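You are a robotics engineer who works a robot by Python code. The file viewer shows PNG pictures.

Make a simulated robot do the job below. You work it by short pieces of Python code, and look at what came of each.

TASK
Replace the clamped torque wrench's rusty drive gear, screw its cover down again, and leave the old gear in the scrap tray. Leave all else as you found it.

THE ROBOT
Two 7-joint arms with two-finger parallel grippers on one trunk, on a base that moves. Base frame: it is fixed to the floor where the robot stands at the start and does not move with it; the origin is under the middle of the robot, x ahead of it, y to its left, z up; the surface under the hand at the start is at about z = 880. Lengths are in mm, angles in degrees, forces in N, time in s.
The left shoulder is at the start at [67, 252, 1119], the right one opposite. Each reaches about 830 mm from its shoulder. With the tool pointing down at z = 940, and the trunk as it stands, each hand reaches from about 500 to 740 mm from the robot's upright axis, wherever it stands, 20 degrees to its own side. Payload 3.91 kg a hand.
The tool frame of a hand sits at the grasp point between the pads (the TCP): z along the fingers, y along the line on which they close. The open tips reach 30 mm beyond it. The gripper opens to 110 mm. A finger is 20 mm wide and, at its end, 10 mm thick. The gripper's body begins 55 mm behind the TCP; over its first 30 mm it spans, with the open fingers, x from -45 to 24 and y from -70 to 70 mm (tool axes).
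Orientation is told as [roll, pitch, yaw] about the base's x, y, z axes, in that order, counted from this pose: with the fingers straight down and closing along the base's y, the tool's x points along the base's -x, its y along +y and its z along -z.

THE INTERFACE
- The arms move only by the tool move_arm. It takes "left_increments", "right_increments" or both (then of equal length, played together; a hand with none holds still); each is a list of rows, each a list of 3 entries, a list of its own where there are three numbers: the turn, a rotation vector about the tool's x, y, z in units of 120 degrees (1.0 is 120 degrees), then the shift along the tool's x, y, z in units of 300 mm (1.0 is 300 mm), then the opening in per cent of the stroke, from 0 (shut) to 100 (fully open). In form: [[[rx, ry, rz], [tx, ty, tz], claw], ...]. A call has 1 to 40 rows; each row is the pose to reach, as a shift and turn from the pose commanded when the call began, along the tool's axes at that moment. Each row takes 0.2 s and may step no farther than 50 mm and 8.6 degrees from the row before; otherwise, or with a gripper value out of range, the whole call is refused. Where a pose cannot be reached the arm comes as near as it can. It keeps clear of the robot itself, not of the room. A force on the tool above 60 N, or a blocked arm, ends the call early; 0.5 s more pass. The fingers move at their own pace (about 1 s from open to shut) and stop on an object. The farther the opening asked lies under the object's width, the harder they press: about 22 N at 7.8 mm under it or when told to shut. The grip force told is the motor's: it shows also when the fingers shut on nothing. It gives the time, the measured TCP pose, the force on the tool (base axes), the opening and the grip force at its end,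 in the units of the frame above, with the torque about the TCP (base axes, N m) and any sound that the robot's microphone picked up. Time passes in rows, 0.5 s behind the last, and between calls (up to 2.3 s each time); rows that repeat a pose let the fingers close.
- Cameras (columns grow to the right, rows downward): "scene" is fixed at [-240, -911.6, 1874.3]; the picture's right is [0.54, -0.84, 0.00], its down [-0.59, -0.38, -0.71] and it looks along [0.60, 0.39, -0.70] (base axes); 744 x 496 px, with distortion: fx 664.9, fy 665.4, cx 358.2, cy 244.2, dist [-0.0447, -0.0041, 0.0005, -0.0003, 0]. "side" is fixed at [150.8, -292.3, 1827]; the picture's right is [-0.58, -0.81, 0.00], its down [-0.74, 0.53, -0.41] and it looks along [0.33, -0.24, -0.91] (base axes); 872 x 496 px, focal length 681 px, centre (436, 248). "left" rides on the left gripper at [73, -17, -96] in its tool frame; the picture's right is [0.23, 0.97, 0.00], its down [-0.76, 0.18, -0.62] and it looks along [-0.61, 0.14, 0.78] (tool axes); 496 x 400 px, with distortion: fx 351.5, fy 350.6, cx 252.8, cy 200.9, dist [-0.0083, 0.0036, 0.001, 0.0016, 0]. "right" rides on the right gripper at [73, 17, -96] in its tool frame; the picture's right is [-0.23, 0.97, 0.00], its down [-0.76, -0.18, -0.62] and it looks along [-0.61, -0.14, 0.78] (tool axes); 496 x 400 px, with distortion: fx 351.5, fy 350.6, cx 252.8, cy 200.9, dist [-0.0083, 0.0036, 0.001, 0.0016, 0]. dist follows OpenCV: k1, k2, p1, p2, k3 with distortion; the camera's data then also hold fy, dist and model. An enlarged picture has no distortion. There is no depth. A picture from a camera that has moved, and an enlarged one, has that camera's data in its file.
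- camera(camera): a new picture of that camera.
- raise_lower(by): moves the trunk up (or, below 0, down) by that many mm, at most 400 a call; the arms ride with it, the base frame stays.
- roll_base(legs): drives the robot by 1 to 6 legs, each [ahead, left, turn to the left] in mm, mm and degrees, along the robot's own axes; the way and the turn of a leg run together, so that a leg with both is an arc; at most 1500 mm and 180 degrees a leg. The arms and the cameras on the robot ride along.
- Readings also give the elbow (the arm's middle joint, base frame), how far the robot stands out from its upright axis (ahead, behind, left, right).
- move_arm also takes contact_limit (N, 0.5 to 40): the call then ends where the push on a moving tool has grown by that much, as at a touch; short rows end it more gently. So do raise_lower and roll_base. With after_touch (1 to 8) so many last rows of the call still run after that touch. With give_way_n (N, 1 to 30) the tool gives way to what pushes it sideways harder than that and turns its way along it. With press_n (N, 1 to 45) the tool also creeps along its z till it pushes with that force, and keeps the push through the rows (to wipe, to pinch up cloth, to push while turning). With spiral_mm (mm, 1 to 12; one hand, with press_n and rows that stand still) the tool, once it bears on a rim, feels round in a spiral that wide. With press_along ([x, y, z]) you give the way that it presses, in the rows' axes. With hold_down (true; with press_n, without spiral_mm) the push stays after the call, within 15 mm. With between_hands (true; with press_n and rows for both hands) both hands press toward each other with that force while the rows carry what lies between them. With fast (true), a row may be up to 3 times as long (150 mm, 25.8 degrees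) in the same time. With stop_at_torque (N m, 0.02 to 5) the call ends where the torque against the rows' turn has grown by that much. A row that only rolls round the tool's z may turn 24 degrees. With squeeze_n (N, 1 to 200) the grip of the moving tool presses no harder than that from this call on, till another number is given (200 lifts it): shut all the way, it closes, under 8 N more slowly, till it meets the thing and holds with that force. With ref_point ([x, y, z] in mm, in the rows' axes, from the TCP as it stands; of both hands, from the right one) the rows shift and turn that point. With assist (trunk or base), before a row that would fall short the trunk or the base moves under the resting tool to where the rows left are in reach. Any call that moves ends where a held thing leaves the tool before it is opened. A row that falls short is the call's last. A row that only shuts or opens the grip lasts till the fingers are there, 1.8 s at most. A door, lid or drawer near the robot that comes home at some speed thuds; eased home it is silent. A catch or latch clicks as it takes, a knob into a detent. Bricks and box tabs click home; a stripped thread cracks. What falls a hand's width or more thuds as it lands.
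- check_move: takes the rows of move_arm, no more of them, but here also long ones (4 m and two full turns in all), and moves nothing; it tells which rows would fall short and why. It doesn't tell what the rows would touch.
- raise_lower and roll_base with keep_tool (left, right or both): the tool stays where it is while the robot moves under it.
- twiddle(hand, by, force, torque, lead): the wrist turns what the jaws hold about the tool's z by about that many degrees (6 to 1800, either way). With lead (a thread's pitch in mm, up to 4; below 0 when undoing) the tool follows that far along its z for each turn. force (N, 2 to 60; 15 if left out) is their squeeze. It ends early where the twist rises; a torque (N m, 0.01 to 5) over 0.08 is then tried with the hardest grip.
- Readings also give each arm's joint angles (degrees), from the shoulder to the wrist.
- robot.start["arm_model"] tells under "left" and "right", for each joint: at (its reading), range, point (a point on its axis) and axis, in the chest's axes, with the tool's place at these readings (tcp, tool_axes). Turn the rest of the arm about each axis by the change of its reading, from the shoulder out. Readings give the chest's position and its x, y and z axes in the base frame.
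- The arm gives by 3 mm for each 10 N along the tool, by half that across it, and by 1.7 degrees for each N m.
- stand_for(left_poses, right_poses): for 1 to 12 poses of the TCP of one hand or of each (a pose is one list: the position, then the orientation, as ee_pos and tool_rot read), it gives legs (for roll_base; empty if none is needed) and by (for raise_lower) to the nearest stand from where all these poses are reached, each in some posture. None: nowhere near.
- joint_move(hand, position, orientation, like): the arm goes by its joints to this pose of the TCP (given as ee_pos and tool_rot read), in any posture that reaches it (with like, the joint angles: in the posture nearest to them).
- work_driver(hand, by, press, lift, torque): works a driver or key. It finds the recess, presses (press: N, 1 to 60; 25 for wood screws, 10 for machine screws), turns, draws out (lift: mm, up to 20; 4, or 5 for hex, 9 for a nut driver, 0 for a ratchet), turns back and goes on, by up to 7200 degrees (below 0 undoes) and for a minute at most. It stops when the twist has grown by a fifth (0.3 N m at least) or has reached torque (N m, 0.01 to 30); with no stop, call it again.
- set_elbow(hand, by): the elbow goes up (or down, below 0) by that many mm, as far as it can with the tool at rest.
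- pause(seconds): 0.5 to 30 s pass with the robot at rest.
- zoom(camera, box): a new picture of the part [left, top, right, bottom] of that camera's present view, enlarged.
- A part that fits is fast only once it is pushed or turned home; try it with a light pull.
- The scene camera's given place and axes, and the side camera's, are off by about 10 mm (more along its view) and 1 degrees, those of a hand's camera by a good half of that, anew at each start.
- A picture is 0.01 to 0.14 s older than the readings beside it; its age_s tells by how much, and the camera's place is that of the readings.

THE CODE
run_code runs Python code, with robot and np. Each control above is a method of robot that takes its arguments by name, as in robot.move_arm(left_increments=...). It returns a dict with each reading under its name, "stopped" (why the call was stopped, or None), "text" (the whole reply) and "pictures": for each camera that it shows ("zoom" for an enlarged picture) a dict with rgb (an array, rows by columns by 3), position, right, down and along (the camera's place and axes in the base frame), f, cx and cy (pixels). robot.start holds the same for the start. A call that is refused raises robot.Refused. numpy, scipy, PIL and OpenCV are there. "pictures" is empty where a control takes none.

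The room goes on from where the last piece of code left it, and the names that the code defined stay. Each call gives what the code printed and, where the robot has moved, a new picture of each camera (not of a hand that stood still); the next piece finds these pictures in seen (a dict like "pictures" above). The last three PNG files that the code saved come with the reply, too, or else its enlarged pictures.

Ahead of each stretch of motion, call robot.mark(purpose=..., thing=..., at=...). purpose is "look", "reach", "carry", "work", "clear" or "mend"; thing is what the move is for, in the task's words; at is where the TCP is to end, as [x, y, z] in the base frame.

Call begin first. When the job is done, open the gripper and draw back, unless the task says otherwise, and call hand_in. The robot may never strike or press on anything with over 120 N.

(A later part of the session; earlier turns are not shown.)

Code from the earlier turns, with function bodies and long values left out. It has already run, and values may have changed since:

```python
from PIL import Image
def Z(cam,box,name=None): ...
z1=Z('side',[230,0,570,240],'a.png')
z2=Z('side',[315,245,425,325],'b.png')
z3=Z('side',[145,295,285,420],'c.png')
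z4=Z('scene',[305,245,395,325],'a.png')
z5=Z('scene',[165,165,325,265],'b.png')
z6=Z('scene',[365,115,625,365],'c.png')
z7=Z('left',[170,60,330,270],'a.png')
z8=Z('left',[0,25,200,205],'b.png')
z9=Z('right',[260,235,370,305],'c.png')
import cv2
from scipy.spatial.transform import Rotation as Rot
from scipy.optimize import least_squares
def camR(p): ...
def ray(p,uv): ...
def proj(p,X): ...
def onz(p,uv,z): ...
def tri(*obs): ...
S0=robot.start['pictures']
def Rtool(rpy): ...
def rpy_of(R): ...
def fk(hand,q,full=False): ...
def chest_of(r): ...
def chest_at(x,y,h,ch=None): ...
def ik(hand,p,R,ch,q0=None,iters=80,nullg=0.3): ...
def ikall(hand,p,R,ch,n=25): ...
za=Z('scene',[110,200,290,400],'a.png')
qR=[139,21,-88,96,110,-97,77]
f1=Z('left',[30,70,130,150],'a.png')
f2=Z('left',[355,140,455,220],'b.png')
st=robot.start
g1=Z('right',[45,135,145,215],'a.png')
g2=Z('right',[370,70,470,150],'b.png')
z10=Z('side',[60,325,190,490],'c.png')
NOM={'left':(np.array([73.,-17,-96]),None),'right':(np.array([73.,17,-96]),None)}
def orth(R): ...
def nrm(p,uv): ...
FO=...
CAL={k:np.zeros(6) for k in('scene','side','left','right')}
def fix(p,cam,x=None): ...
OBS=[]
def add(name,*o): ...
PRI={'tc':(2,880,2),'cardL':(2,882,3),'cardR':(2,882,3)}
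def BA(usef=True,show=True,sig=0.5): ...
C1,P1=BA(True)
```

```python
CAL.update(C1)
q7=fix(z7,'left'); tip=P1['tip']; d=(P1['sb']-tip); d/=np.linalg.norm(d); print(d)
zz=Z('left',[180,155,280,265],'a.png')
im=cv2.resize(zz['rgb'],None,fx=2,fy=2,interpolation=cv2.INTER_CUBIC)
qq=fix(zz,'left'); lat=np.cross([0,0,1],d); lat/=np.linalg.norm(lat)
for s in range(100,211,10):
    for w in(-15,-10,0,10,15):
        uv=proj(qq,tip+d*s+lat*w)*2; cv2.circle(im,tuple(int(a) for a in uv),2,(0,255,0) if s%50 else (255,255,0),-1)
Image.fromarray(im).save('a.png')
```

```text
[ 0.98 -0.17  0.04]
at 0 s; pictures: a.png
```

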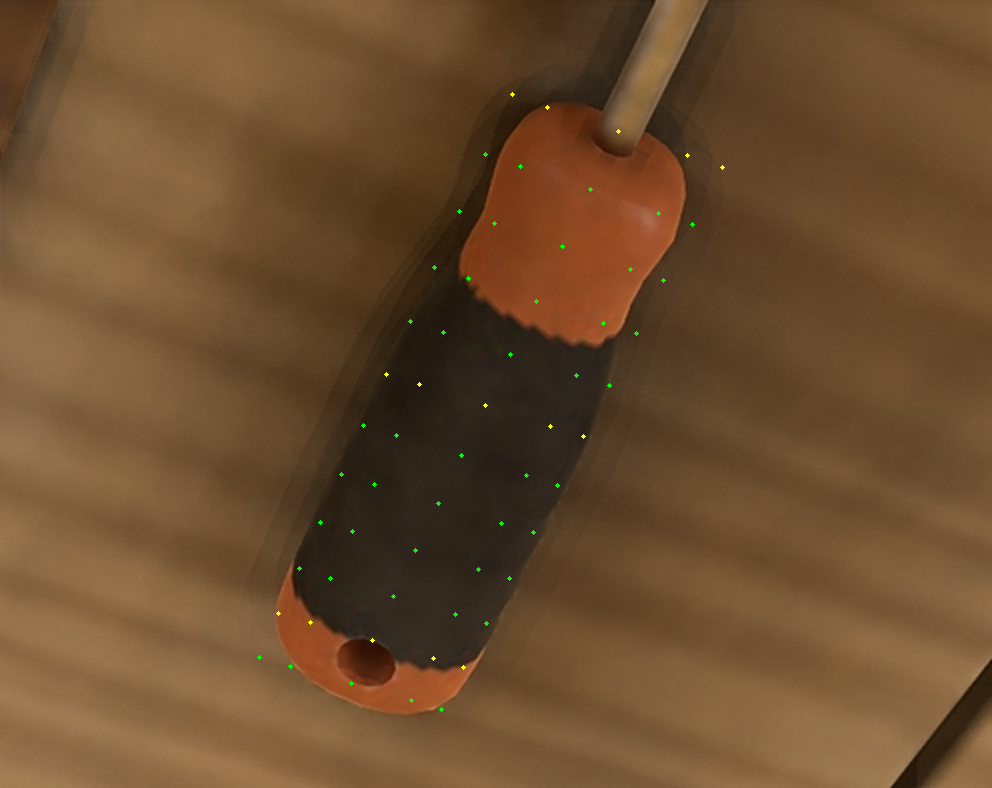

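```python
from scipy.spatial.transform import Slerp
CMD={h:[np.array(st[h+'_ee_pos'],float),Rtool([0,0,0]),110.] for h in('left','right')}
CMD['left'][0]=np.array([428.2,-62.4,1081.4]); CMD['right'][0]=np.array([270.8,-419,1063.2])
LAST={'r':st}; LOG=[]
def row(hand,p,R,w):
    p0,Rc,_=CMD[hand]
    return [list(np.degrees(Rot.from_matrix(Rc.T@R).as_rotvec())/120),list(Rc.T@(np.array(p,float)-p0)/300),float(np.clip(w/1.1,0,100))]
def path(hand,wps,v=32,av=6.5,blend=25,n=None):
    # wps: (pos,R or None,width or None); rounded corners, eased ends
    P=[CMD[hand][0]];Rs=[CMD[hand][1]];W=[CMD[hand][2]]
    for p,R,w in wps:
        P.append(P[-1] if p is None else np.array(p,float));Rs.append(Rs[-1] if R is None else R);W.append(W[-1] if w is None else w)
    L=[max(np.linalg.norm(P[i+1]-P[i])/v,np.degrees(Rot.from_matrix(Rs[i].T@Rs[i+1]).magnitude())/av,1e-3) for i in range(len(P)-1)]
    T=np.r_[0,np.cumsum(L)]; P=np.array(P); sl=Slerp(T,Rot.from_matrix(np.array(Rs)))
    if n is None: n=int(np.ceil(T[-1]+1.5))
    k=np.arange(n)+0.5; sp=np.minimum(1,np.minimum(k,n-k)/1.8+0.1); s=np.cumsum(sp)/sp.sum()*T[-1]
    out=[]
    for t in s:
        t=min(t,T[-1]); b=min(blend/v,t,T[-1]-t); ts=np.clip(np.linspace(t-b,t+b,9),0,T[-1])
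        out.append((np.array([np.interp(ts,T,P[:,j]).mean() for j in range(3)]),sl(ts).mean().as_matrix(),float(np.interp(t,T,W))))
    return out
def brief(r,hands=('left','right')):
    for h in hands:
        print(h,'pos',r[h+'_ee_pos'],'rot',r[h+'_tool_rot'],'F',r[h+'_force'],'T',r[h+'_ft_torque'],'w',r[h+'_grip_width'],'g',r[h+'_grip_force'],'q',r[h+'_joint angles'])
        print('   cmd',CMD[h][0],rpy_of(CMD[h][1]),end=' ')
        if h in r.get('pictures',{}): print('camTCP',camtcp(r['pictures'][h],h)[0],end='')
        print()
    print('stopped:',r['stopped'],'| t',r['time_s'],'|',[l for l in r['text'].split('\n') if not l.startswith(('left_','right_','time_s','trunk','robot x','stands','chest'))])
def camtcp(p,h):
    R=orth(camR(p)).T@NOM[h][1]; return np.array(p['position'])-R@NOM[h][0],R
def sync(r,h):
    CMD[h][0]=np.array(r[h+'_ee_pos'],float); CMD[h][1]=Rtool(r[h+'_tool_rot'])
def play(left=None,right=None,quiet=False,**kw):
    a={}; pp={'left':left,'right':right}
    for h in pp:
        if pp[h] is not None: a[h+'_increments']=[row(h,*x) for x in pp[h]]
    r=robot.move_arm(**a,**kw); LAST['r']=r
    for h in pp:
        if pp[h] is not None:
            p,R,w=pp[h][-1]; CMD[h]=[np.array(p,float),R,w]
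            if r['stopped'] or 'press_n' in kw or 'give_way_n' in kw: sync(r,h)
    LOG.append((r,{h:(CMD[h][0].copy(),CMD[h][1].copy()) for h in CMD}))
    if not quiet: brief(r,[h for h in pp if pp[h] is not None])
    return r
def chk(left=None,right=None):
    a={h+'_increments':[row(h,*x) for x in pp] for h,pp in(('left',left),('right',right)) if pp is not None}
    print(robot.check_move(**a)['text'])
def hold(hand,n,w=None): return [(CMD[hand][0].copy(),CMD[hand][1],CMD[hand][2] if w is None else w)]*n
gd=tip+d*118; print(gd)
pa=path('left',[([gd[0],gd[1],968],Rtool([0,0,-9.9]),56)])
chk(left=pa)
robot.mark(purpose='reach',thing='screwdriver',at=[gd[0],gd[1],914])
r=play(left=pa)
```

```text
[563.81 -41.66 893.71]
every row is in reach
left pos [563.8, -39.1, 967.9] rot [0.0, -0.2, -9.8] F [-0.3, -0.1, -0.4] T [0.02, 0.01, -0.02] w 56.2 g 0.0 q [121.8, 0.0, -88.3, 63.5, -87.7, 92.9, -126.2]
   cmd [563.81 -41.66 968.  ] [ 0.   0.  -9.9] 
stopped: None | t 2.1 | ["left joints allow a turn about the tool's z of: [40.0, -300.0]"]
at 2 s; pictures: scene, left, side
```

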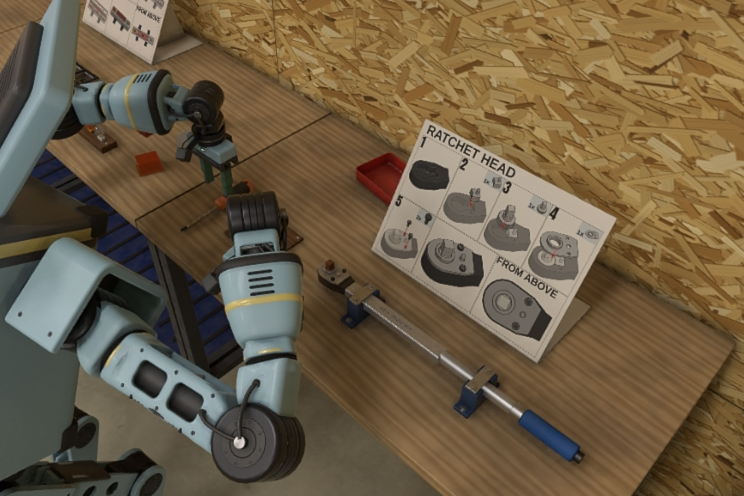

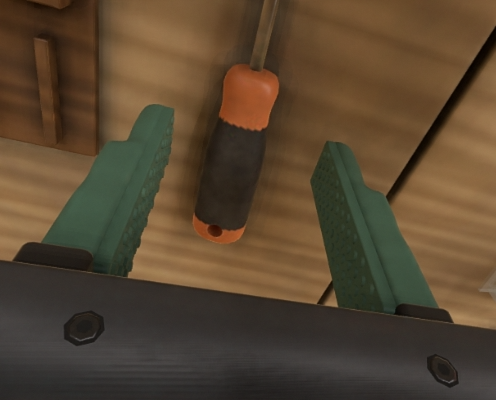

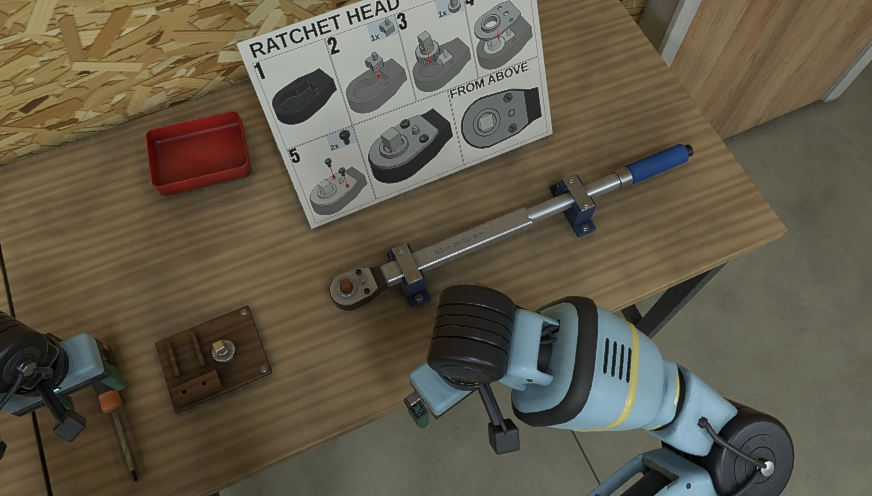

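```python
L1=seen['left']; print(camtcp(L1,'left')[0],rpy_of(camtcp(L1,'left')[1]))
def big(p,name,pts=None,k=2,cam=None):
    im=cv2.resize(p['rgb'],None,fx=k,fy=k,interpolation=cv2.INTER_CUBIC)
    if pts is not None:
        q=fix(p,cam) if cam else p
        for uv in np.atleast_2d(proj(q,pts)):
            if np.all(np.abs(uv)<5000): cv2.circle(im,tuple(int(round((a+.5)*k-.5)) for a in uv),2,(0,255,0),-1)
    Image.fromarray(im).save(name)
l1a=Z('left',[130,40,370,250]); print(camtcp(l1a,'left')[0])
tp,tR=camtcp(l1a,'left')
pts=[tip+d*s+lat*w for s in range(100,211,10) for w in(-15,0,15)]+[tp+tR@np.array([x,y,30]) for x in(-10,10) for y in(-28,28)]
big(l1a,'a.png',pts,cam='left')
l1b=Z('left',[0,0,120,160]); big(l1b,'b.png')
for i in range(3):
    r=robot.camera(camera='left'); print(r.keys(),camtcp(r['pictures']['left'],'left')[0],r.get('left_ee_pos'))
```

```text
[564.24 -40.17 968.08] [ 0.02 -0.37 -9.75]
[564.24 -40.17 968.08]
dict_keys(['stopped', 'text', 'taken', 'pictures']) [564.24 -40.17 968.08] None
dict_keys(['stopped', 'text', 'taken', 'pictures']) [564.24 -40.17 968.08] None
dict_keys(['stopped', 'text', 'taken', 'pictures']) [564.24 -40.17 968.08] None
at 2 s; pictures: a.png, b.png
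```

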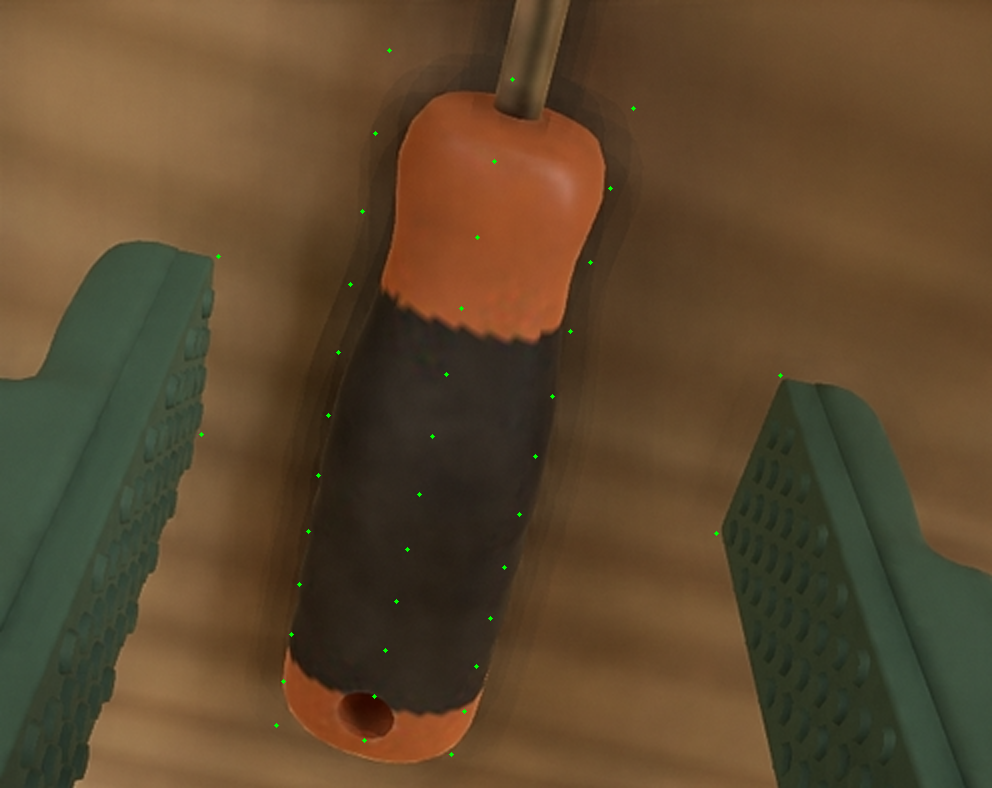

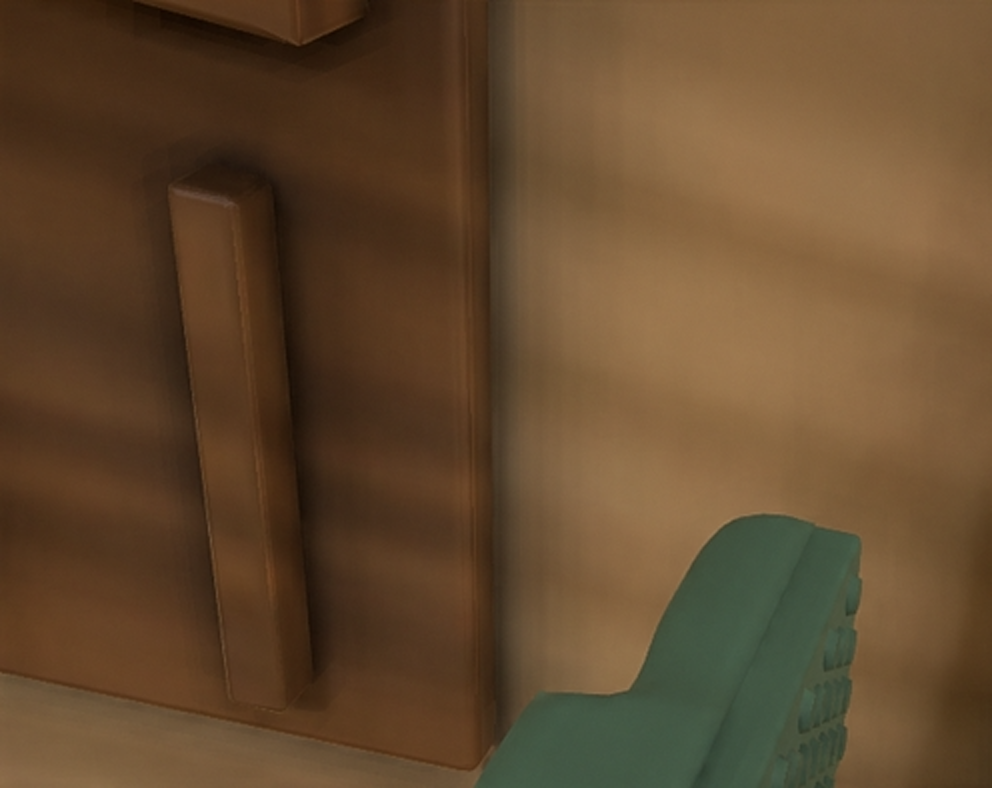

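```python
g=np.array([gd[0]+3,gd[1]-0.8,914.5]); DRV_GRASP=(g.copy(),Rtool([0,0,-9.9]))
robot.mark(purpose='reach',thing='screwdriver',at=list(g))
pa=path('left',[(g,None,44)],v=22)
r=play(left=pa+[(g,CMD['left'][1],0)])
Lg=robot.camera(camera='left')['pictures']['left']; Image.fromarray(Lg['rgb']).save('a.png')
```

```text
left pos [566.7, -42.0, 913.5] rot [-0.1, -0.2, -9.8] F [-0.5, 0.1, 0.0] T [0.0, -0.05, 0.05] w 26.7 g 21.8 q [117.0, -0.7, -91.0, 62.2, -90.8, 88.4, -126.9]
   cmd [566.81 -42.46 914.5 ] [ 0.   0.  -9.9] 
stopped: None | t 3.7 | ["left joints allow a turn about the tool's z of: [40.0, -300.0]"]
at 4 s; pictures: scene, left, side, a.png
```

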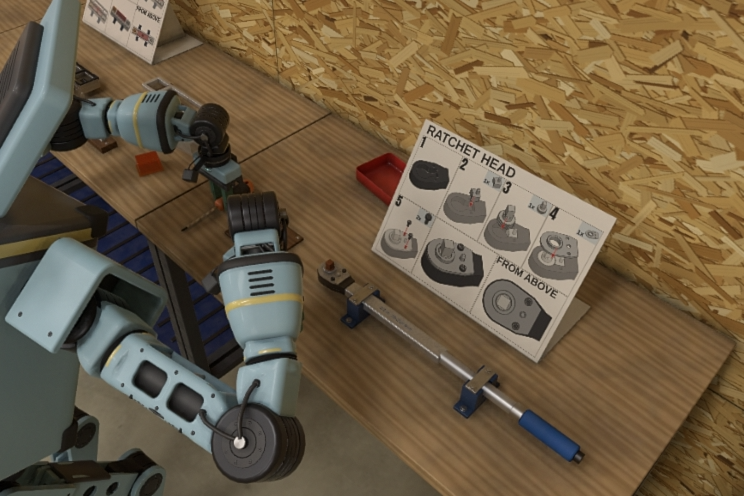

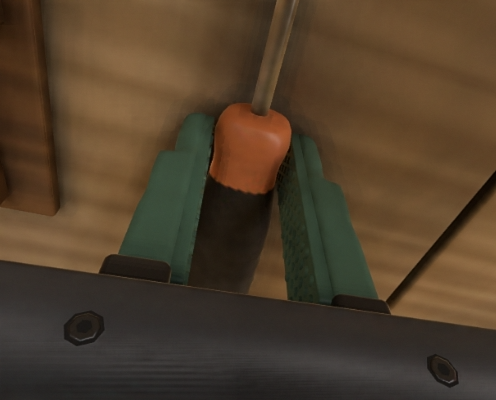

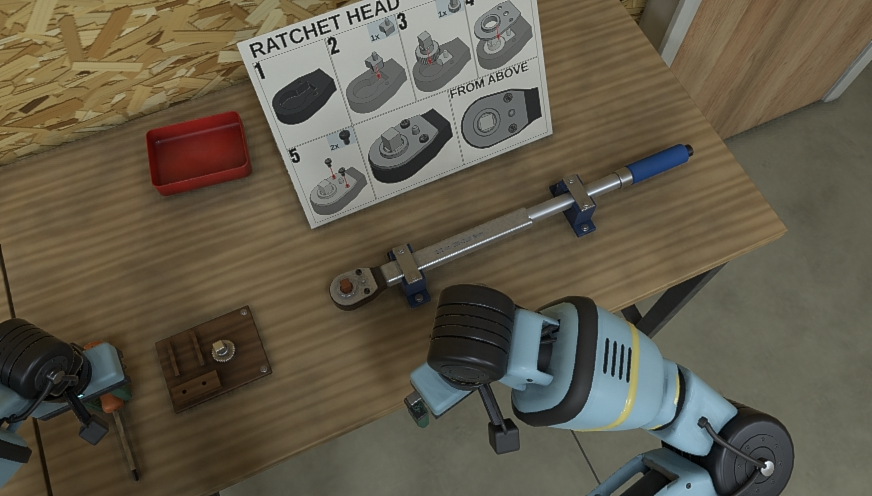

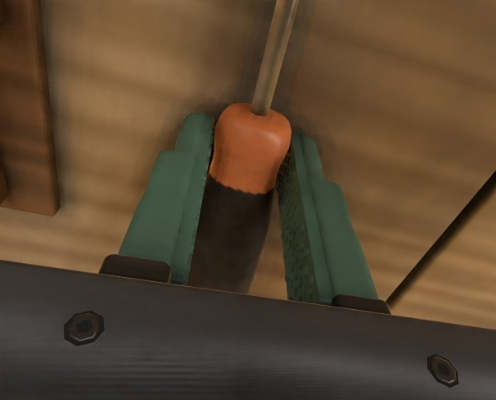

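```python
STAND=(15,-290,-16); chS=chest_at(*STAND)
def Rz(a): return Rot.from_euler('z',a,degrees=True).as_matrix()
qL=r['left_joint angles']
for pos in([430,-300],[450,-330],[420,-340]):
  for hd in(-50,-70,-90):
    Rl=Rtool([0,-90,hd]); pL=np.array([*pos,1071.])-Rl[:,2]*20
    q,e,ea,m=ik('left',pL,Rl,chS,q0=qL); el=chS[0]+chS[1]@fk('left',q,True)[2][3]
    q2,e2,ea2,m2=ik('right',[*pos,1120],Rtool([0,0,hd+180]),chS,q0=qR)
    print(pos,hd,q.round(0),round(e),round(m),el.round(0),'|',q2.round(0),round(e2),round(m2))
```

```text
[430, -300] -50 [  34.   36.  -22.  144. -164.   58. -148.] 147 0 [251.  99. 847.] | [142.  -4. -83.  81. 113. -98. -57.] 0 17
[430, -300] -70 [  48.   62.  -26.  144. -145.   26. -145.] 64 0 [305. 188. 969.] | [142.  -4. -83.  81. 113. -98. -37.] 0 17
[430, -300] -90 [ 125.   74. -109.  138. -146.  -14. -132.] 0 6 [ 347.  202. 1124.] | [142.  -4. -83.  81. 113. -98. -17.] 0 17
[450, -330] -50 [  43.   26.  -28.  144. -164.   63. -154.] 86 0 [284.  33. 830.] | [141.  -1. -84.  80. 112. -99. -62.] 0 16
[450, -330] -70 [  59.   55.  -37.  144. -147.   30. -145.] 19 0 [341. 151. 954.] | [141.  -1. -84.  80. 112. -99. -42.] 0 16
[450, -330] -90 [ 121.   67. -103.  133. -140.  -12. -137.] 0 11 [ 378.  176. 1120.] | [141.  -1. -84.  80. 112. -99. -22.] 0 16
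[420, -340] -50 [ 114.   53. -103.  144. -164.   81.  -82.] 175 0 [ 430.  111. 1097.] | [142.   3. -83.  89. 113. -98. -57.] 0 17
[420, -340] -70 [  55.   50.  -35.  144. -151.   37. -145.] 61 0 [334. 134. 927.] | [142.   3. -83.  89. 113. -98. -37.] 0 17
[420, -340] -90 [ 109.   67.  -90.  139. -137.   -4. -142.] 0 5 [ 378.  175. 1092.] | [142.   3. -83.  89. 113. -98. -17.] 0 17
at 4 s; pictures: none, as the robot has not moved
```

```python
for pos in([520,-400],[540,-340],[560,-380],[560,-300]):
  for hd in(-50,-65,-80):
    Rl=Rtool([0,-90,hd]); pL=np.array([*pos,1085.])-Rl[:,2]*20
    q,e,ea,m=ik('left',pL,Rl,chS,q0=qL); el=chS[0]+chS[1]@fk('left',q,True)[2][3]
    q2,e2,ea2,m2=ik('right',[*pos,1134],Rtool([0,0,hd+180]),chS,q0=qR)
    print(pos,hd,q.round(0),round(e),round(m),el.round(0),'|',q2.round(0),round(e2),round(m2))
```

```text
[520, -400] -50 [  62.   21.  -37.  136. -164.   60. -149.] 21 0 [365. -19. 869.] | [ 141.    1.  -87.   65.  110. -102.  -79.] 0 13
[520, -400] -65 [  74.   40.  -47.  131. -153.   37. -142.] 0 11 [402.  64. 946.] | [ 141.    1.  -87.   65.  110. -102.  -64.] 0 13
[520, -400] -80 [ 101.   52.  -76.  123. -137.    8. -142.] 0 21 [ 426.  109. 1057.] | [ 141.    1.  -87.   65.  110. -102.  -49.] 0 13
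[540, -340] -50 [  62.   38.  -34.  139. -164.   51. -142.] 0 0 [366.  69. 905.] | [ 141.  -12.  -86.   49.  107. -104.  -82.] 0 11
[540, -340] -65 [  74.   54.  -46.  132. -145.   26. -142.] 0 12 [380. 134. 985.] | [ 141.  -12.  -86.   49.  107. -104.  -67.] 0 11
[540, -340] -80 [ 118.   63.  -96.  122. -135.   -7. -139.] 0 22 [ 398.  155. 1114.] | [ 141.  -12.  -86.   49.  107. -104.  -52.] 0 11
[560, -380] -50 [  66.   30.  -37.  131. -164.   52. -145.] 5 0 [382.  23. 898.] | [ 140.   -9.  -87.   46.  106. -104.  -88.] 0 11
[560, -380] -65 [  80.   46.  -51.  125. -148.   28. -142.] 0 16 [407.  93. 980.] | [ 140.   -9.  -87.   46.  106. -104.  -73.] 0 11
[560, -380] -80 [ 115.   55.  -92.  116. -134.   -5. -140.] 0 28 [ 426.  119. 1105.] | [ 140.   -9.  -87.   46.  106. -104.  -58.] 0 11
[560, -300] -50 [  59.   46.  -28.  138. -156.   44. -143.] 0 6 [352. 115. 925.] | [ 140.  -23.  -83.   25.  101. -107.  -92.] 33 0
[560, -300] -65 [  79.   64.  -51.  129. -140.   15. -142.] 0 15 [ 362.  173. 1027.] | [ 140.  -23.  -83.   25.  101. -107.  -77.] 33 0
[560, -300] -80 [ 130.   67. -110.  119. -142.  -16. -130.] 0 22 [ 379.  174. 1140.] | [ 140.  -23.  -83.   25.  101. -107.  -62.] 33 0
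at 4 s; pictures: none, as the robot has not moved
```

```python
pw=Rz(16)@(np.array([515,-372,0.])-[15,-288,0])+[0,0,1096]
Rl=Rtool([0,-90,-73+16]); pL=pw-Rl[:,2]*20
g=CMD['left'][0]
pa=path('left',[(g+[0,0,45],None,None),(pL,Rl,None)],v=30,av=6.5)
for p,R,w in pa:
    t=p+R@np.array([121,0,25]); c=p+R@np.array([73,-17,-96]); print(p,t.round(0),c.round(0))
chk(left=pa)
q=qL
for p,R,w in pa:
    q,e,ea,m=ik('left',p,R,chest_of(r),q0=q,iters=30,nullg=0.05)
print(q,e,m,chest_of(r)[0]+chest_of(r)[1]@fk('left',q,True)[2][3])
```

```text
[566.81 -42.46 925.28] [448. -22. 900.] [ 492.  -47. 1021.]
[566.21 -41.52 949.3 ] [447. -20. 923.] [ 490.  -45. 1045.]
[563.36 -37.03 965.43] [447. -14. 932.] [ 483.  -35. 1057.]
[558.82 -29.89 974.25] [446.  -4. 930.] [ 471.  -20. 1058.]
[554.22 -22.64 982.76] [447.   5. 928.] [ 460.   -5. 1058.]
[549.61 -15.4  991.27] [448.  13. 926.] [ 451.   11. 1058.]
[545.    -8.15 999.77] [451.  20. 925.] [ 442.   25. 1056.]
[ 540.4    -0.9  1008.28] [454.  26. 924.] [ 435.   39. 1054.]
[ 535.79    6.35 1016.79] [458.  32. 925.] [ 429.   53. 1051.]
[ 531.18   13.6  1025.29] [462.  37. 926.] [ 424.   66. 1048.]
[ 526.57   20.85 1033.8 ] [467.  41. 927.] [ 420.   79. 1044.]
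[ 521.97   28.1  1042.31] [472.  45. 930.] [ 417.   90. 1041.]
[ 517.36   35.35 1050.82] [478.  47. 934.] [ 416.  101. 1037.]
[ 512.75   42.6  1059.32] [483.  49. 939.] [ 416.  111. 1033.]
[ 508.15   49.84 1067.83] [489.  51. 946.] [ 417.  121. 1030.]
[ 503.54   57.09 1076.34] [495.  52. 953.] [ 418.  129. 1027.]
[ 498.93   64.34 1084.85] [500.  53. 962.] [ 421.  137. 1025.]
[ 494.63   71.11 1092.79] [505.  53. 971.] [ 425.  143. 1023.]
[ 492.89   73.85 1096.  ] [507.  53. 975.] [ 426.  145. 1023.]
every row is in reach
[  88.76   53.71  -60.55  130.16 -144.38   19.86 -137.53] 2.278173318171838e-13 13.840303985321697 [ 262.82  505.36 1024.11]
at 4 s; pictures: scene, side
```

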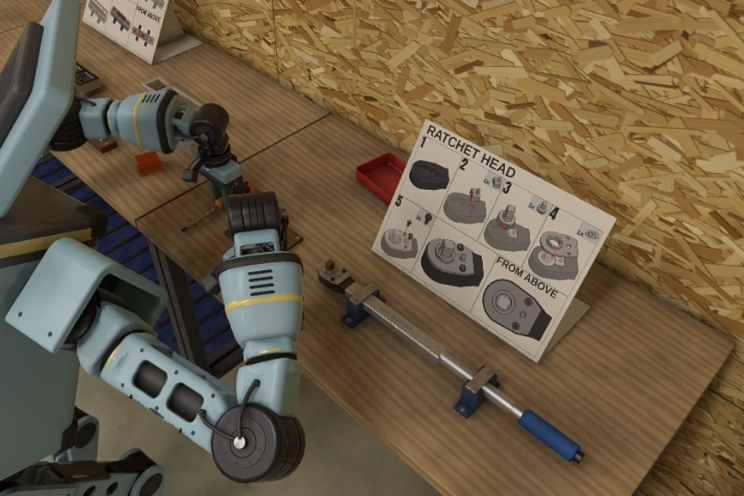

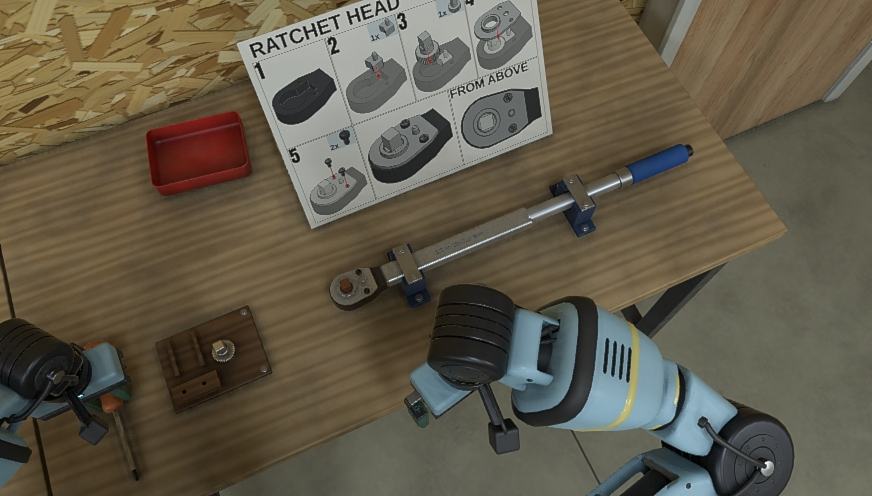

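```python
LIFT=[x for x in pa]
robot.mark(purpose='carry',thing='screwdriver',at=list(pL))
r=play(left=pa); print(r['left_elbow'],r['stands out'],r['chest position'])
```

```text
left pos [555.7, -24.9, 982.0] rot [-4.9, -13.6, -15.1] F [0.3, 1.2, 0.1] T [-0.03, 0.0, -0.01] w 0.2 g 17.2 q [122.1, 11.5, -87.1, 84.3, -95.5, 82.5, -122.4]
   cmd [555.7 -24.9 982. ] [ -4.9 -13.6 -15.1] 
stopped: stopped in row 7 (left hand): the held thing left the tool; the commanded pose is now the measured one | t 5.4 | ["left joints allow a turn about the tool's z of: [50.0, -310.0]", 'stopped in row 7 (left hand): the held thing left the tool; the commanded pose is now the measured one']
[399.6, 289.2, 1143.1] [590.0, 297.0, 351.0, 654.0] [50.1, -0.0, 1129.0]
at 5 s; pictures: scene, left, side
```

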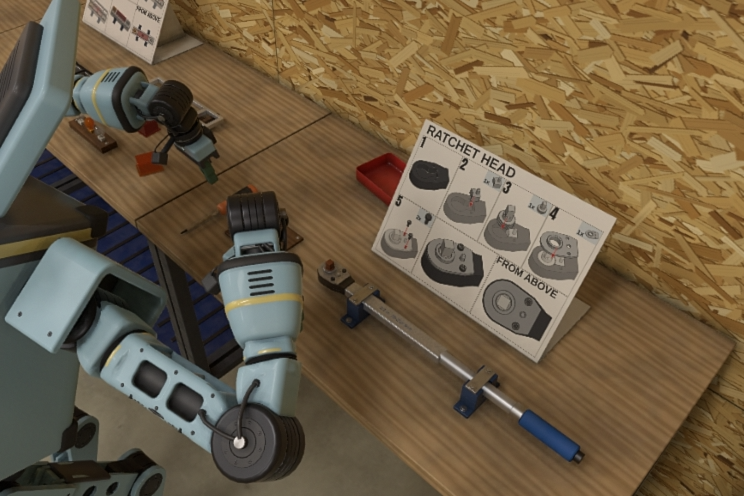

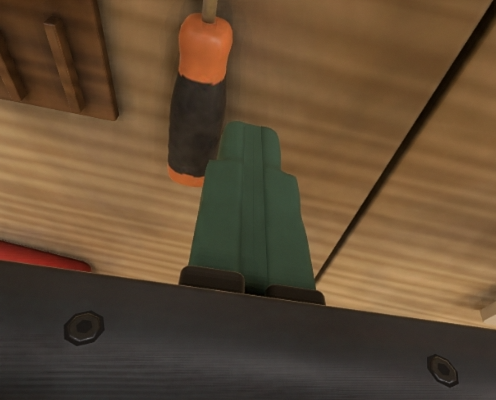

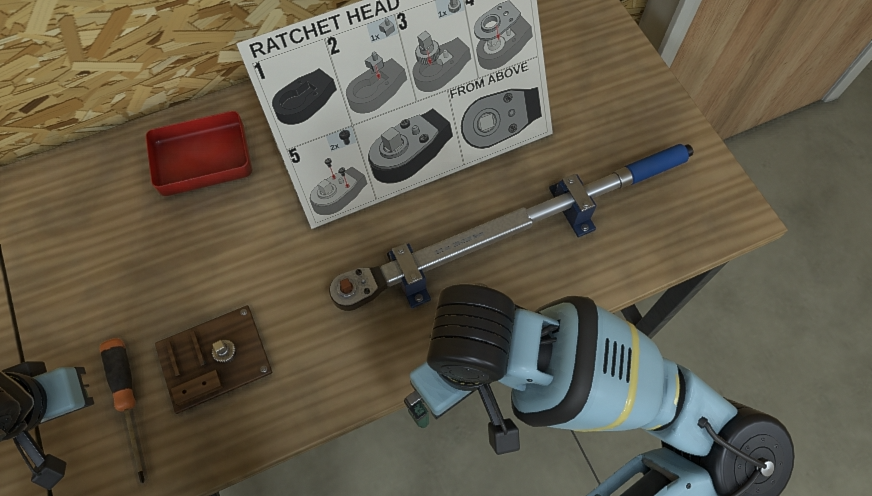

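```python
L2=seen['left']
print(r['text'])
qg=fix(Lg,'left'); q1=fix(l1a,'left')
print('shank base',tri((q7,(242,215)),(q1,(261,55)),(qg,(261,111))))
print('hole',tri((q7,(176,352)),(q1,(183,357))))
tp,tR=camtcp(Lg,'left'); print(tp)
big(Lg,'a.png',[tip+d*s+lat*w for s in range(80,211,10) for w in(-15,0,15)]+[tp+tR@np.array([x,y,z]) for x in(-10,10) for y in(-13.3,13.3) for z in (30,20,10,0)],cam='left',k=3)
z11=Z('side',[60,325,190,490],'b.png')
l2a=Z('left',[130,0,310,200]); big(l2a,'c.png')
```

```text
time_s: 5.4
left_ee_pos: [555.7, -24.9, 982.0]
left_tool_rot: [-4.9, -13.6, -15.1]
left_force: [0.3, 1.2, 0.1]
left_ft_torque: [-0.03, 0.0, -0.01]
left_grip_width: 0.2
left_grip_force: 17.2
left_joint angles: [122.1, 11.5, -87.1, 84.3, -95.5, 82.5, -122.4]
left_elbow: [399.6, 289.2, 1143.1]
right_ee_pos: [269.3, -418.7, 1063.8]
right_tool_rot: [-0.1, 0.0, 0.0]
right_force: [0.0, 0.3, -0.1]
right_ft_torque: [0.02, -0.01, -0.01]
right_grip_width: 110.0
right_grip_force: 0.1
right_joint angles: [-32.1, 82.1, 93.7, 136.2, 112.5, -115.2, 43.2]
right_elbow: [53.0, -586.8, 1113.2]
left joints allow a turn about the tool's z of: [50.0, -310.0]
trunk travel left (down, up): [-383.0, 131.0]
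robot x, y, heading: [-0.2, 1.4, 0.0]
stands out: [590.0, 297.0, 351.0, 654.0]
chest position: [50.1, -0.0, 1129.0]
chest axes: [[0.8803, 0.0002, -0.4743], [0.0, 1.0, 0.0005], [0.4743, -0.0004, 0.8803]]
stopped in row 7 (left hand): the held thing left the tool; the commanded pose is now the measured one
shank base (array([551.85, -37.61, 885.75]), array([0.36, 0.69, 0.71]))
hole (array([644.41, -56.62, 901.78]), array([0.19, 0.19]))
[567.55 -42.26 912.75]
at 5 s; pictures: a.png, b.png, c.png
```

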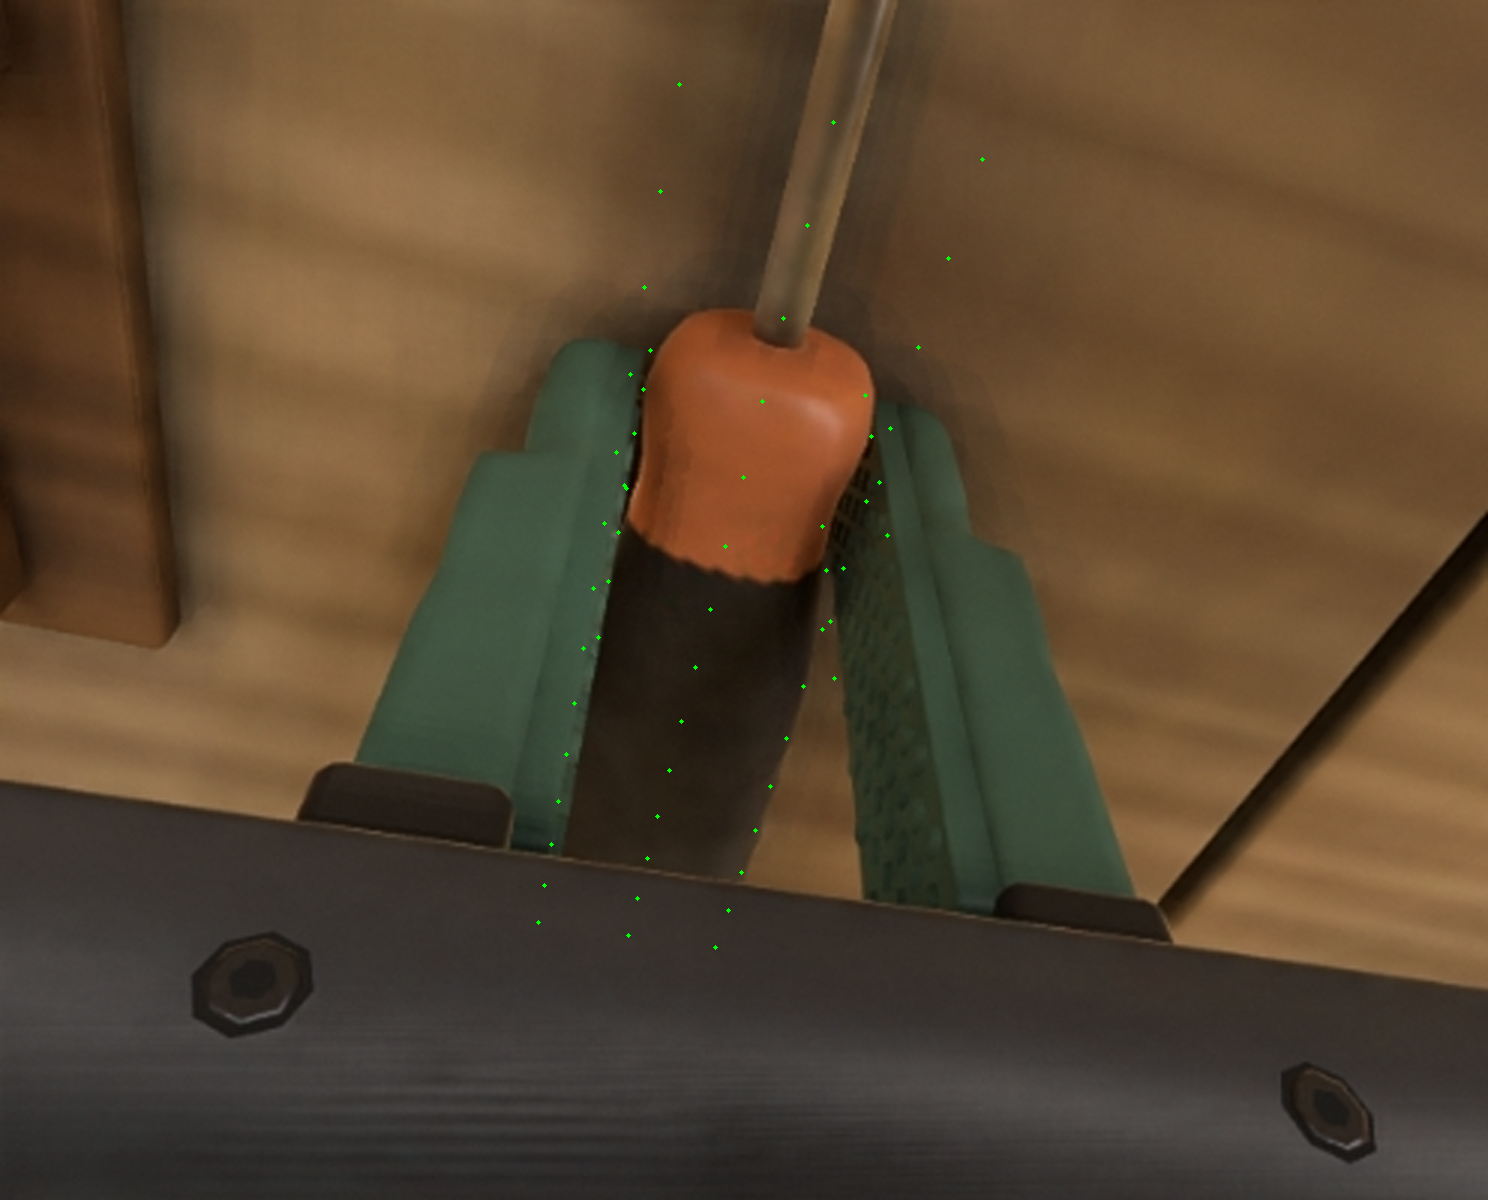

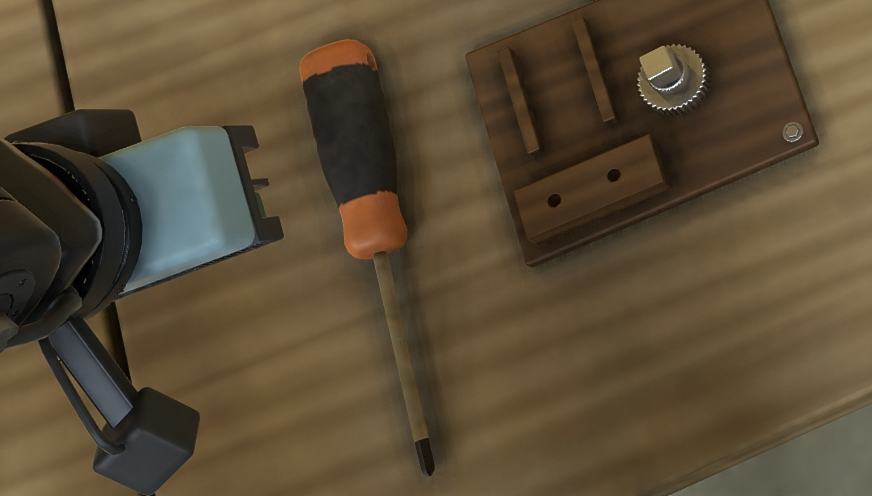

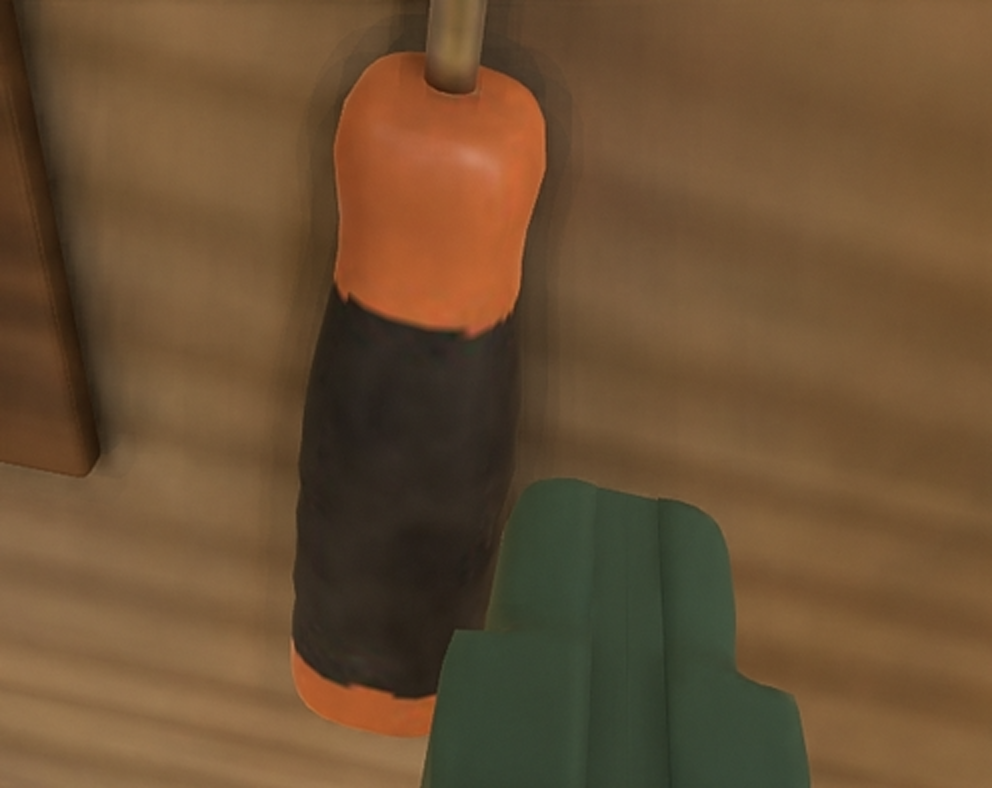

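```python
l2b=Z('left',[0,0,150,130]); big(l2b,'a.png')
big(z8,'b.png')
z12=Z('scene',[165,165,325,265],'c.png')
```

```text
at 5 s; pictures: a.png, b.png, c.png
```

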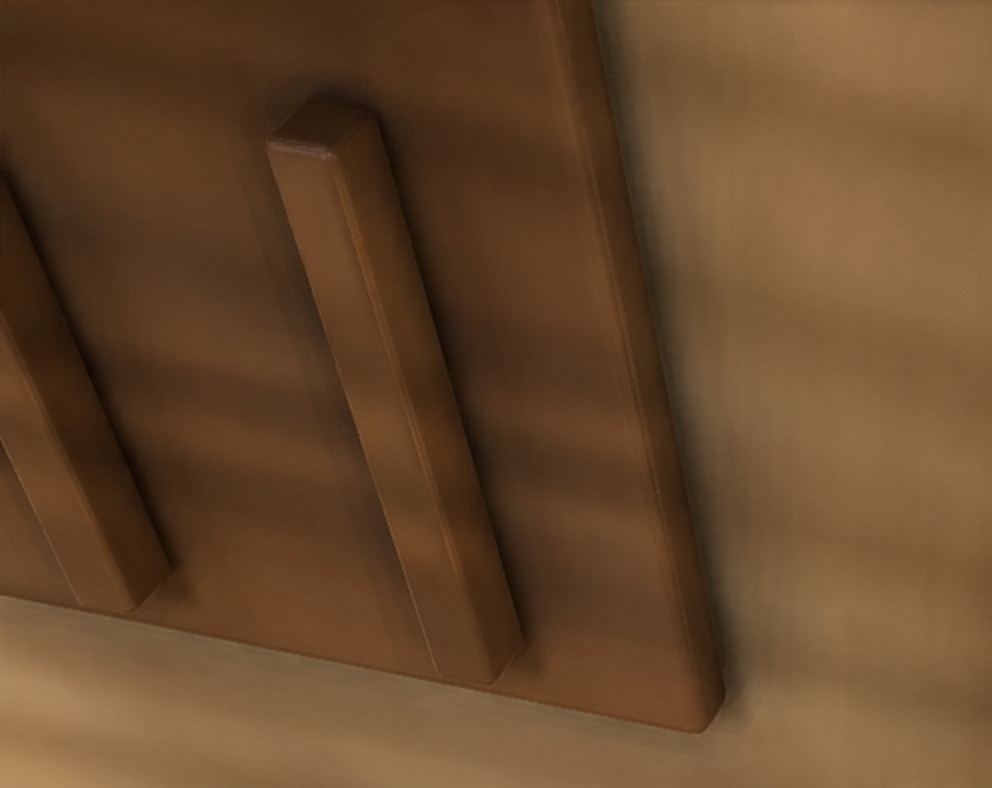

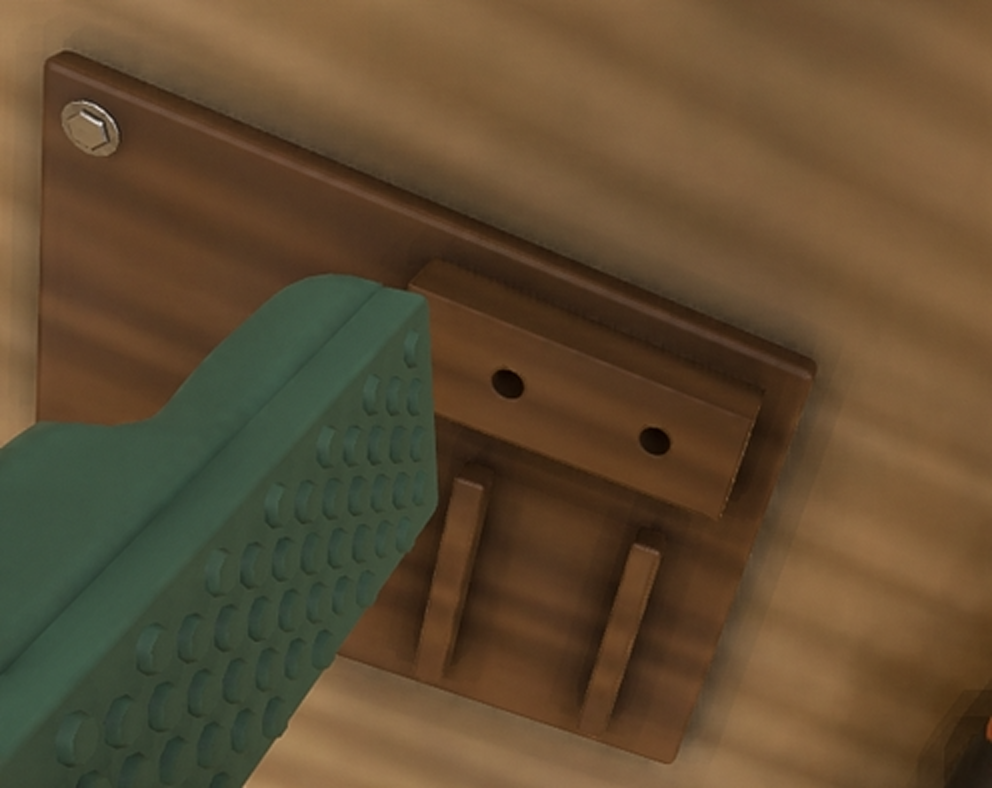

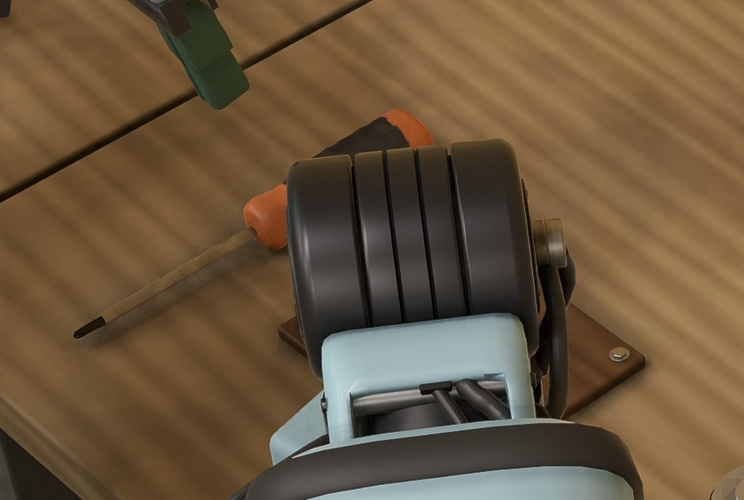

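```python
def h2(u,v,k=2): return ((u+.5)/k-.5,(v+.5)/k-.5)
OBS[:]=[o for o in OBS if o[0] not in('sb','hh','tip')]
add('tip',('scene',z5,(74,322)),('left',z7,(332,28)),('side',z10,(407,472)))
add('hh',('scene',z5,(379,99)),('left',z7,(176,352)),('side',z10,(279,73)),('left',l1a,h2(366,714)))
add('sb',('scene',z5,(240,213)),('left',z7,(243,213)),('left',l1a,h2(522,102)))
add('r2n',('left',l1b,h2(203,197)),('left',z8,h2(647,546)),('left',l2b,h2(299,148)),('side',z3,(286,320)))
add('r2f',('left',l1b,h2(258,708)),('left',z8,h2(593,734)),('left',l2b,h2(465,680)),('side',z3,(249,185)))
add('r1f',('left',z8,h2(428,677)),('left',l2b,h2(104,609)),('side',z3,(346,144)))
add('bc',('left',l1b,h2(476,767)),('left',z8,h2(672,762)),('left',l2b,h2(702,732)),('side',z3,(198,191)),('left',Lg,h2(160,646,3)))
add('blk',('left',l1b,h2(300,43)),('left',z8,h2(719,518)),('side',z3,(261,373)))
add('sb2',('left',l2a,h2(453,76)),('side',z11,(380,255)),('scene',z12,(251,232)))
add('tip2',('side',z11,(430,476)),('scene',z12,(74,335)))
PRI={'tc':(2,880,8),'cardL':(2,882,8),'cardR':(2,882,8)}
def BA(show=True,sig=0.35,psig=0.6,asig=0.12,only=None):
    names=sorted({o[0] for o in OBS}); cams=list(CAL)
    key=lambda o:(o[1],)+tuple(np.round(o[2]['position'],1))
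    poses=sorted({key(o) for o in OBS if o[1] in('left','right')})
    X0=[]
    for n in names:
        oo=[(fix(o[2],o[1]),o[3]) for o in OBS if o[0]==n]; X0+=list(tri(*oo)[0])
    n0=24+3*len(names)
    Rn=[orth(camR(o[2])) for o in OBS]; pi=[poses.index(key(o)) if o[1] in('left','right') else -1 for o in OBS]
    def res(v):
        C={c:v[6*i:6*i+6] for i,c in enumerate(cams)}; P={n:v[24+3*i:27+3*i] for i,n in enumerate(names)}; D=v[n0:].reshape(-1,6); r=[]
        RC={c:Rot.from_rotvec(np.radians(C[c][3:])).as_matrix() for c in cams}; RD=Rot.from_rotvec(np.radians(D[:,3:])).as_matrix()
        for (n,cam,p,uv,m),R,k in zip(OBS,Rn,pi):
            c=R@(P[n]-p['position'])
            if k>=0: c=RD[k]@(c-D[k,:3])
            c=RC[cam]@(c-C[cam][:3]); r+=list((c[:2]/c[2]-m)*c[2]/sig)
        for c in cams: r+=list(C[c]/(np.array([7,7,15,.7,.7,.7]) if c in('scene','side') else np.array([4,4,10,.4,.4,.4])))
        r+=list((D/[psig,psig,psig,asig,asig,asig]).ravel())
        for n,(ax,val,s) in PRI.items(): r.append((P[n][ax]-val)/s)
        for h in FO:
            x=C[h];R=RC[h]@NOM[h][1]; t=NOM[h][0]+NOM[h][1].T@x[:3]
            for X,p,uv in FO[h]:
                c=R@(np.array(X)-t); r+=list((c[:2]/c[2]-nrm_c(p,uv))*351/0.8)
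        return np.array(r)
    s=least_squares(res,np.r_[np.concatenate([CAL[c] for c in cams]),X0,np.zeros(6*len(poses))])
    C={c:s.x[6*i:6*i+6] for i,c in enumerate(cams)}; P={n:s.x[24+3*i:27+3*i] for i,n in enumerate(names)}
    if show:
        print('cost',s.cost,'worst',[(OBS[i][0],OBS[i][1],round(float(np.linalg.norm(s.fun[2*i:2*i+2])),1)) for i in np.argsort(-np.linalg.norm(s.fun[:2*len(OBS)].reshape(-1,2),axis=1))[:5]])
        for c in C: print(c,C[c])
        for n in P:
            if only is None or n in only: print(n,P[n])
        for k,dd in zip(poses,s.x[n0:].reshape(-1,6)): print([str(a) for a in k],dd)
    return C,P
_nc={}
def nrm_c(p,uv):
    k=(id(p),tuple(uv))
    if k not in _nc: _nc[k]=nrm(p,uv)
    return _nc[k]
FO['left']+=[((10,-28.3,30),l1a,h2(215,258)),((10,28.3,30),l1a,h2(783,378)),((-10,28.3,30),l1a,h2(720,533))]
C2,P2=BA()
```

```text
cost 27.067342487296035 worst [('r2f', 'left', 2.3), ('r2f', 'side', 1.8), ('hh', 'left', 1.6), ('hh', 'left', 1.3), ('r2n', 'left', 1.3)]
scene [ 10.42  -8.7  -15.98  -0.21  -0.28  -0.16]
side [ 2.62  2.03 -2.7  -0.15  0.05 -0.34]
left [ 2.87 -0.34 11.47  0.45  0.22 -0.11]
right [ 3.76  0.35 15.57 -0.07  0.1  -0.12]
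bF [ 571.89 -251.23  886.72]
bN [ 481.42 -232.63  887.65]
bc [ 605.6  -125.59  885.08]
blk [ 527.29 -116.68  899.78]
cardL [ 632.05 -402.27  881.1 ]
cardR [ 546.82 -816.12  879.17]
cardT [ 779.35 -434.15 1140.87]
cb [ 439.76 -470.44  886.92]
cb2 [ 455.54 -473.86  934.45]
cb3 [ 501.01 -483.17  933.62]
h1 [ 507.27 -157.32  899.79]
h2 [ 512.88 -129.96  900.34]
hh [636.3  -56.34 910.35]
pin [ 492.36 -412.8   936.46]
r1f [ 585.98 -177.94  893.85]
r2f [ 593.17 -142.45  894.07]
r2n [ 541.15 -131.43  894.05]
sF [ 507.76 -415.19  933.52]
sN [ 476.55 -408.84  934.75]
sb [549.05 -37.39 890.02]
sb2 [540.44 -52.43 891.14]
sq [ 497.23 -388.48  951.39]
tc [423.22  92.44 880.2 ]
tip [449.09 -20.5  887.09]
tip2 [441.2  -28.13 888.6 ]
['left', '355.0', '-79.6', '1176.9'] [0.36 0.22 0.53 0.03 0.01 0.02]
['left', '462.8', '-6.7', '1058.6'] [-0.19 -0.22 -0.06 -0.04 -0.02  0.02]
['left', '488.8', '-44.5', '1063.6'] [-0.11 -0.24 -0.53  0.    0.03 -0.07]
['left', '492.4', '-46.4', '1008.5'] [ 0.05  0.37  0.01  0.04 -0.01  0.02]
['right', '198.4', '-401.9', '1159.3'] [-0.13 -0.08  0.11 -0.02  0.03 -0.  ]
at 5 s; pictures: none, as the robot has not moved
```

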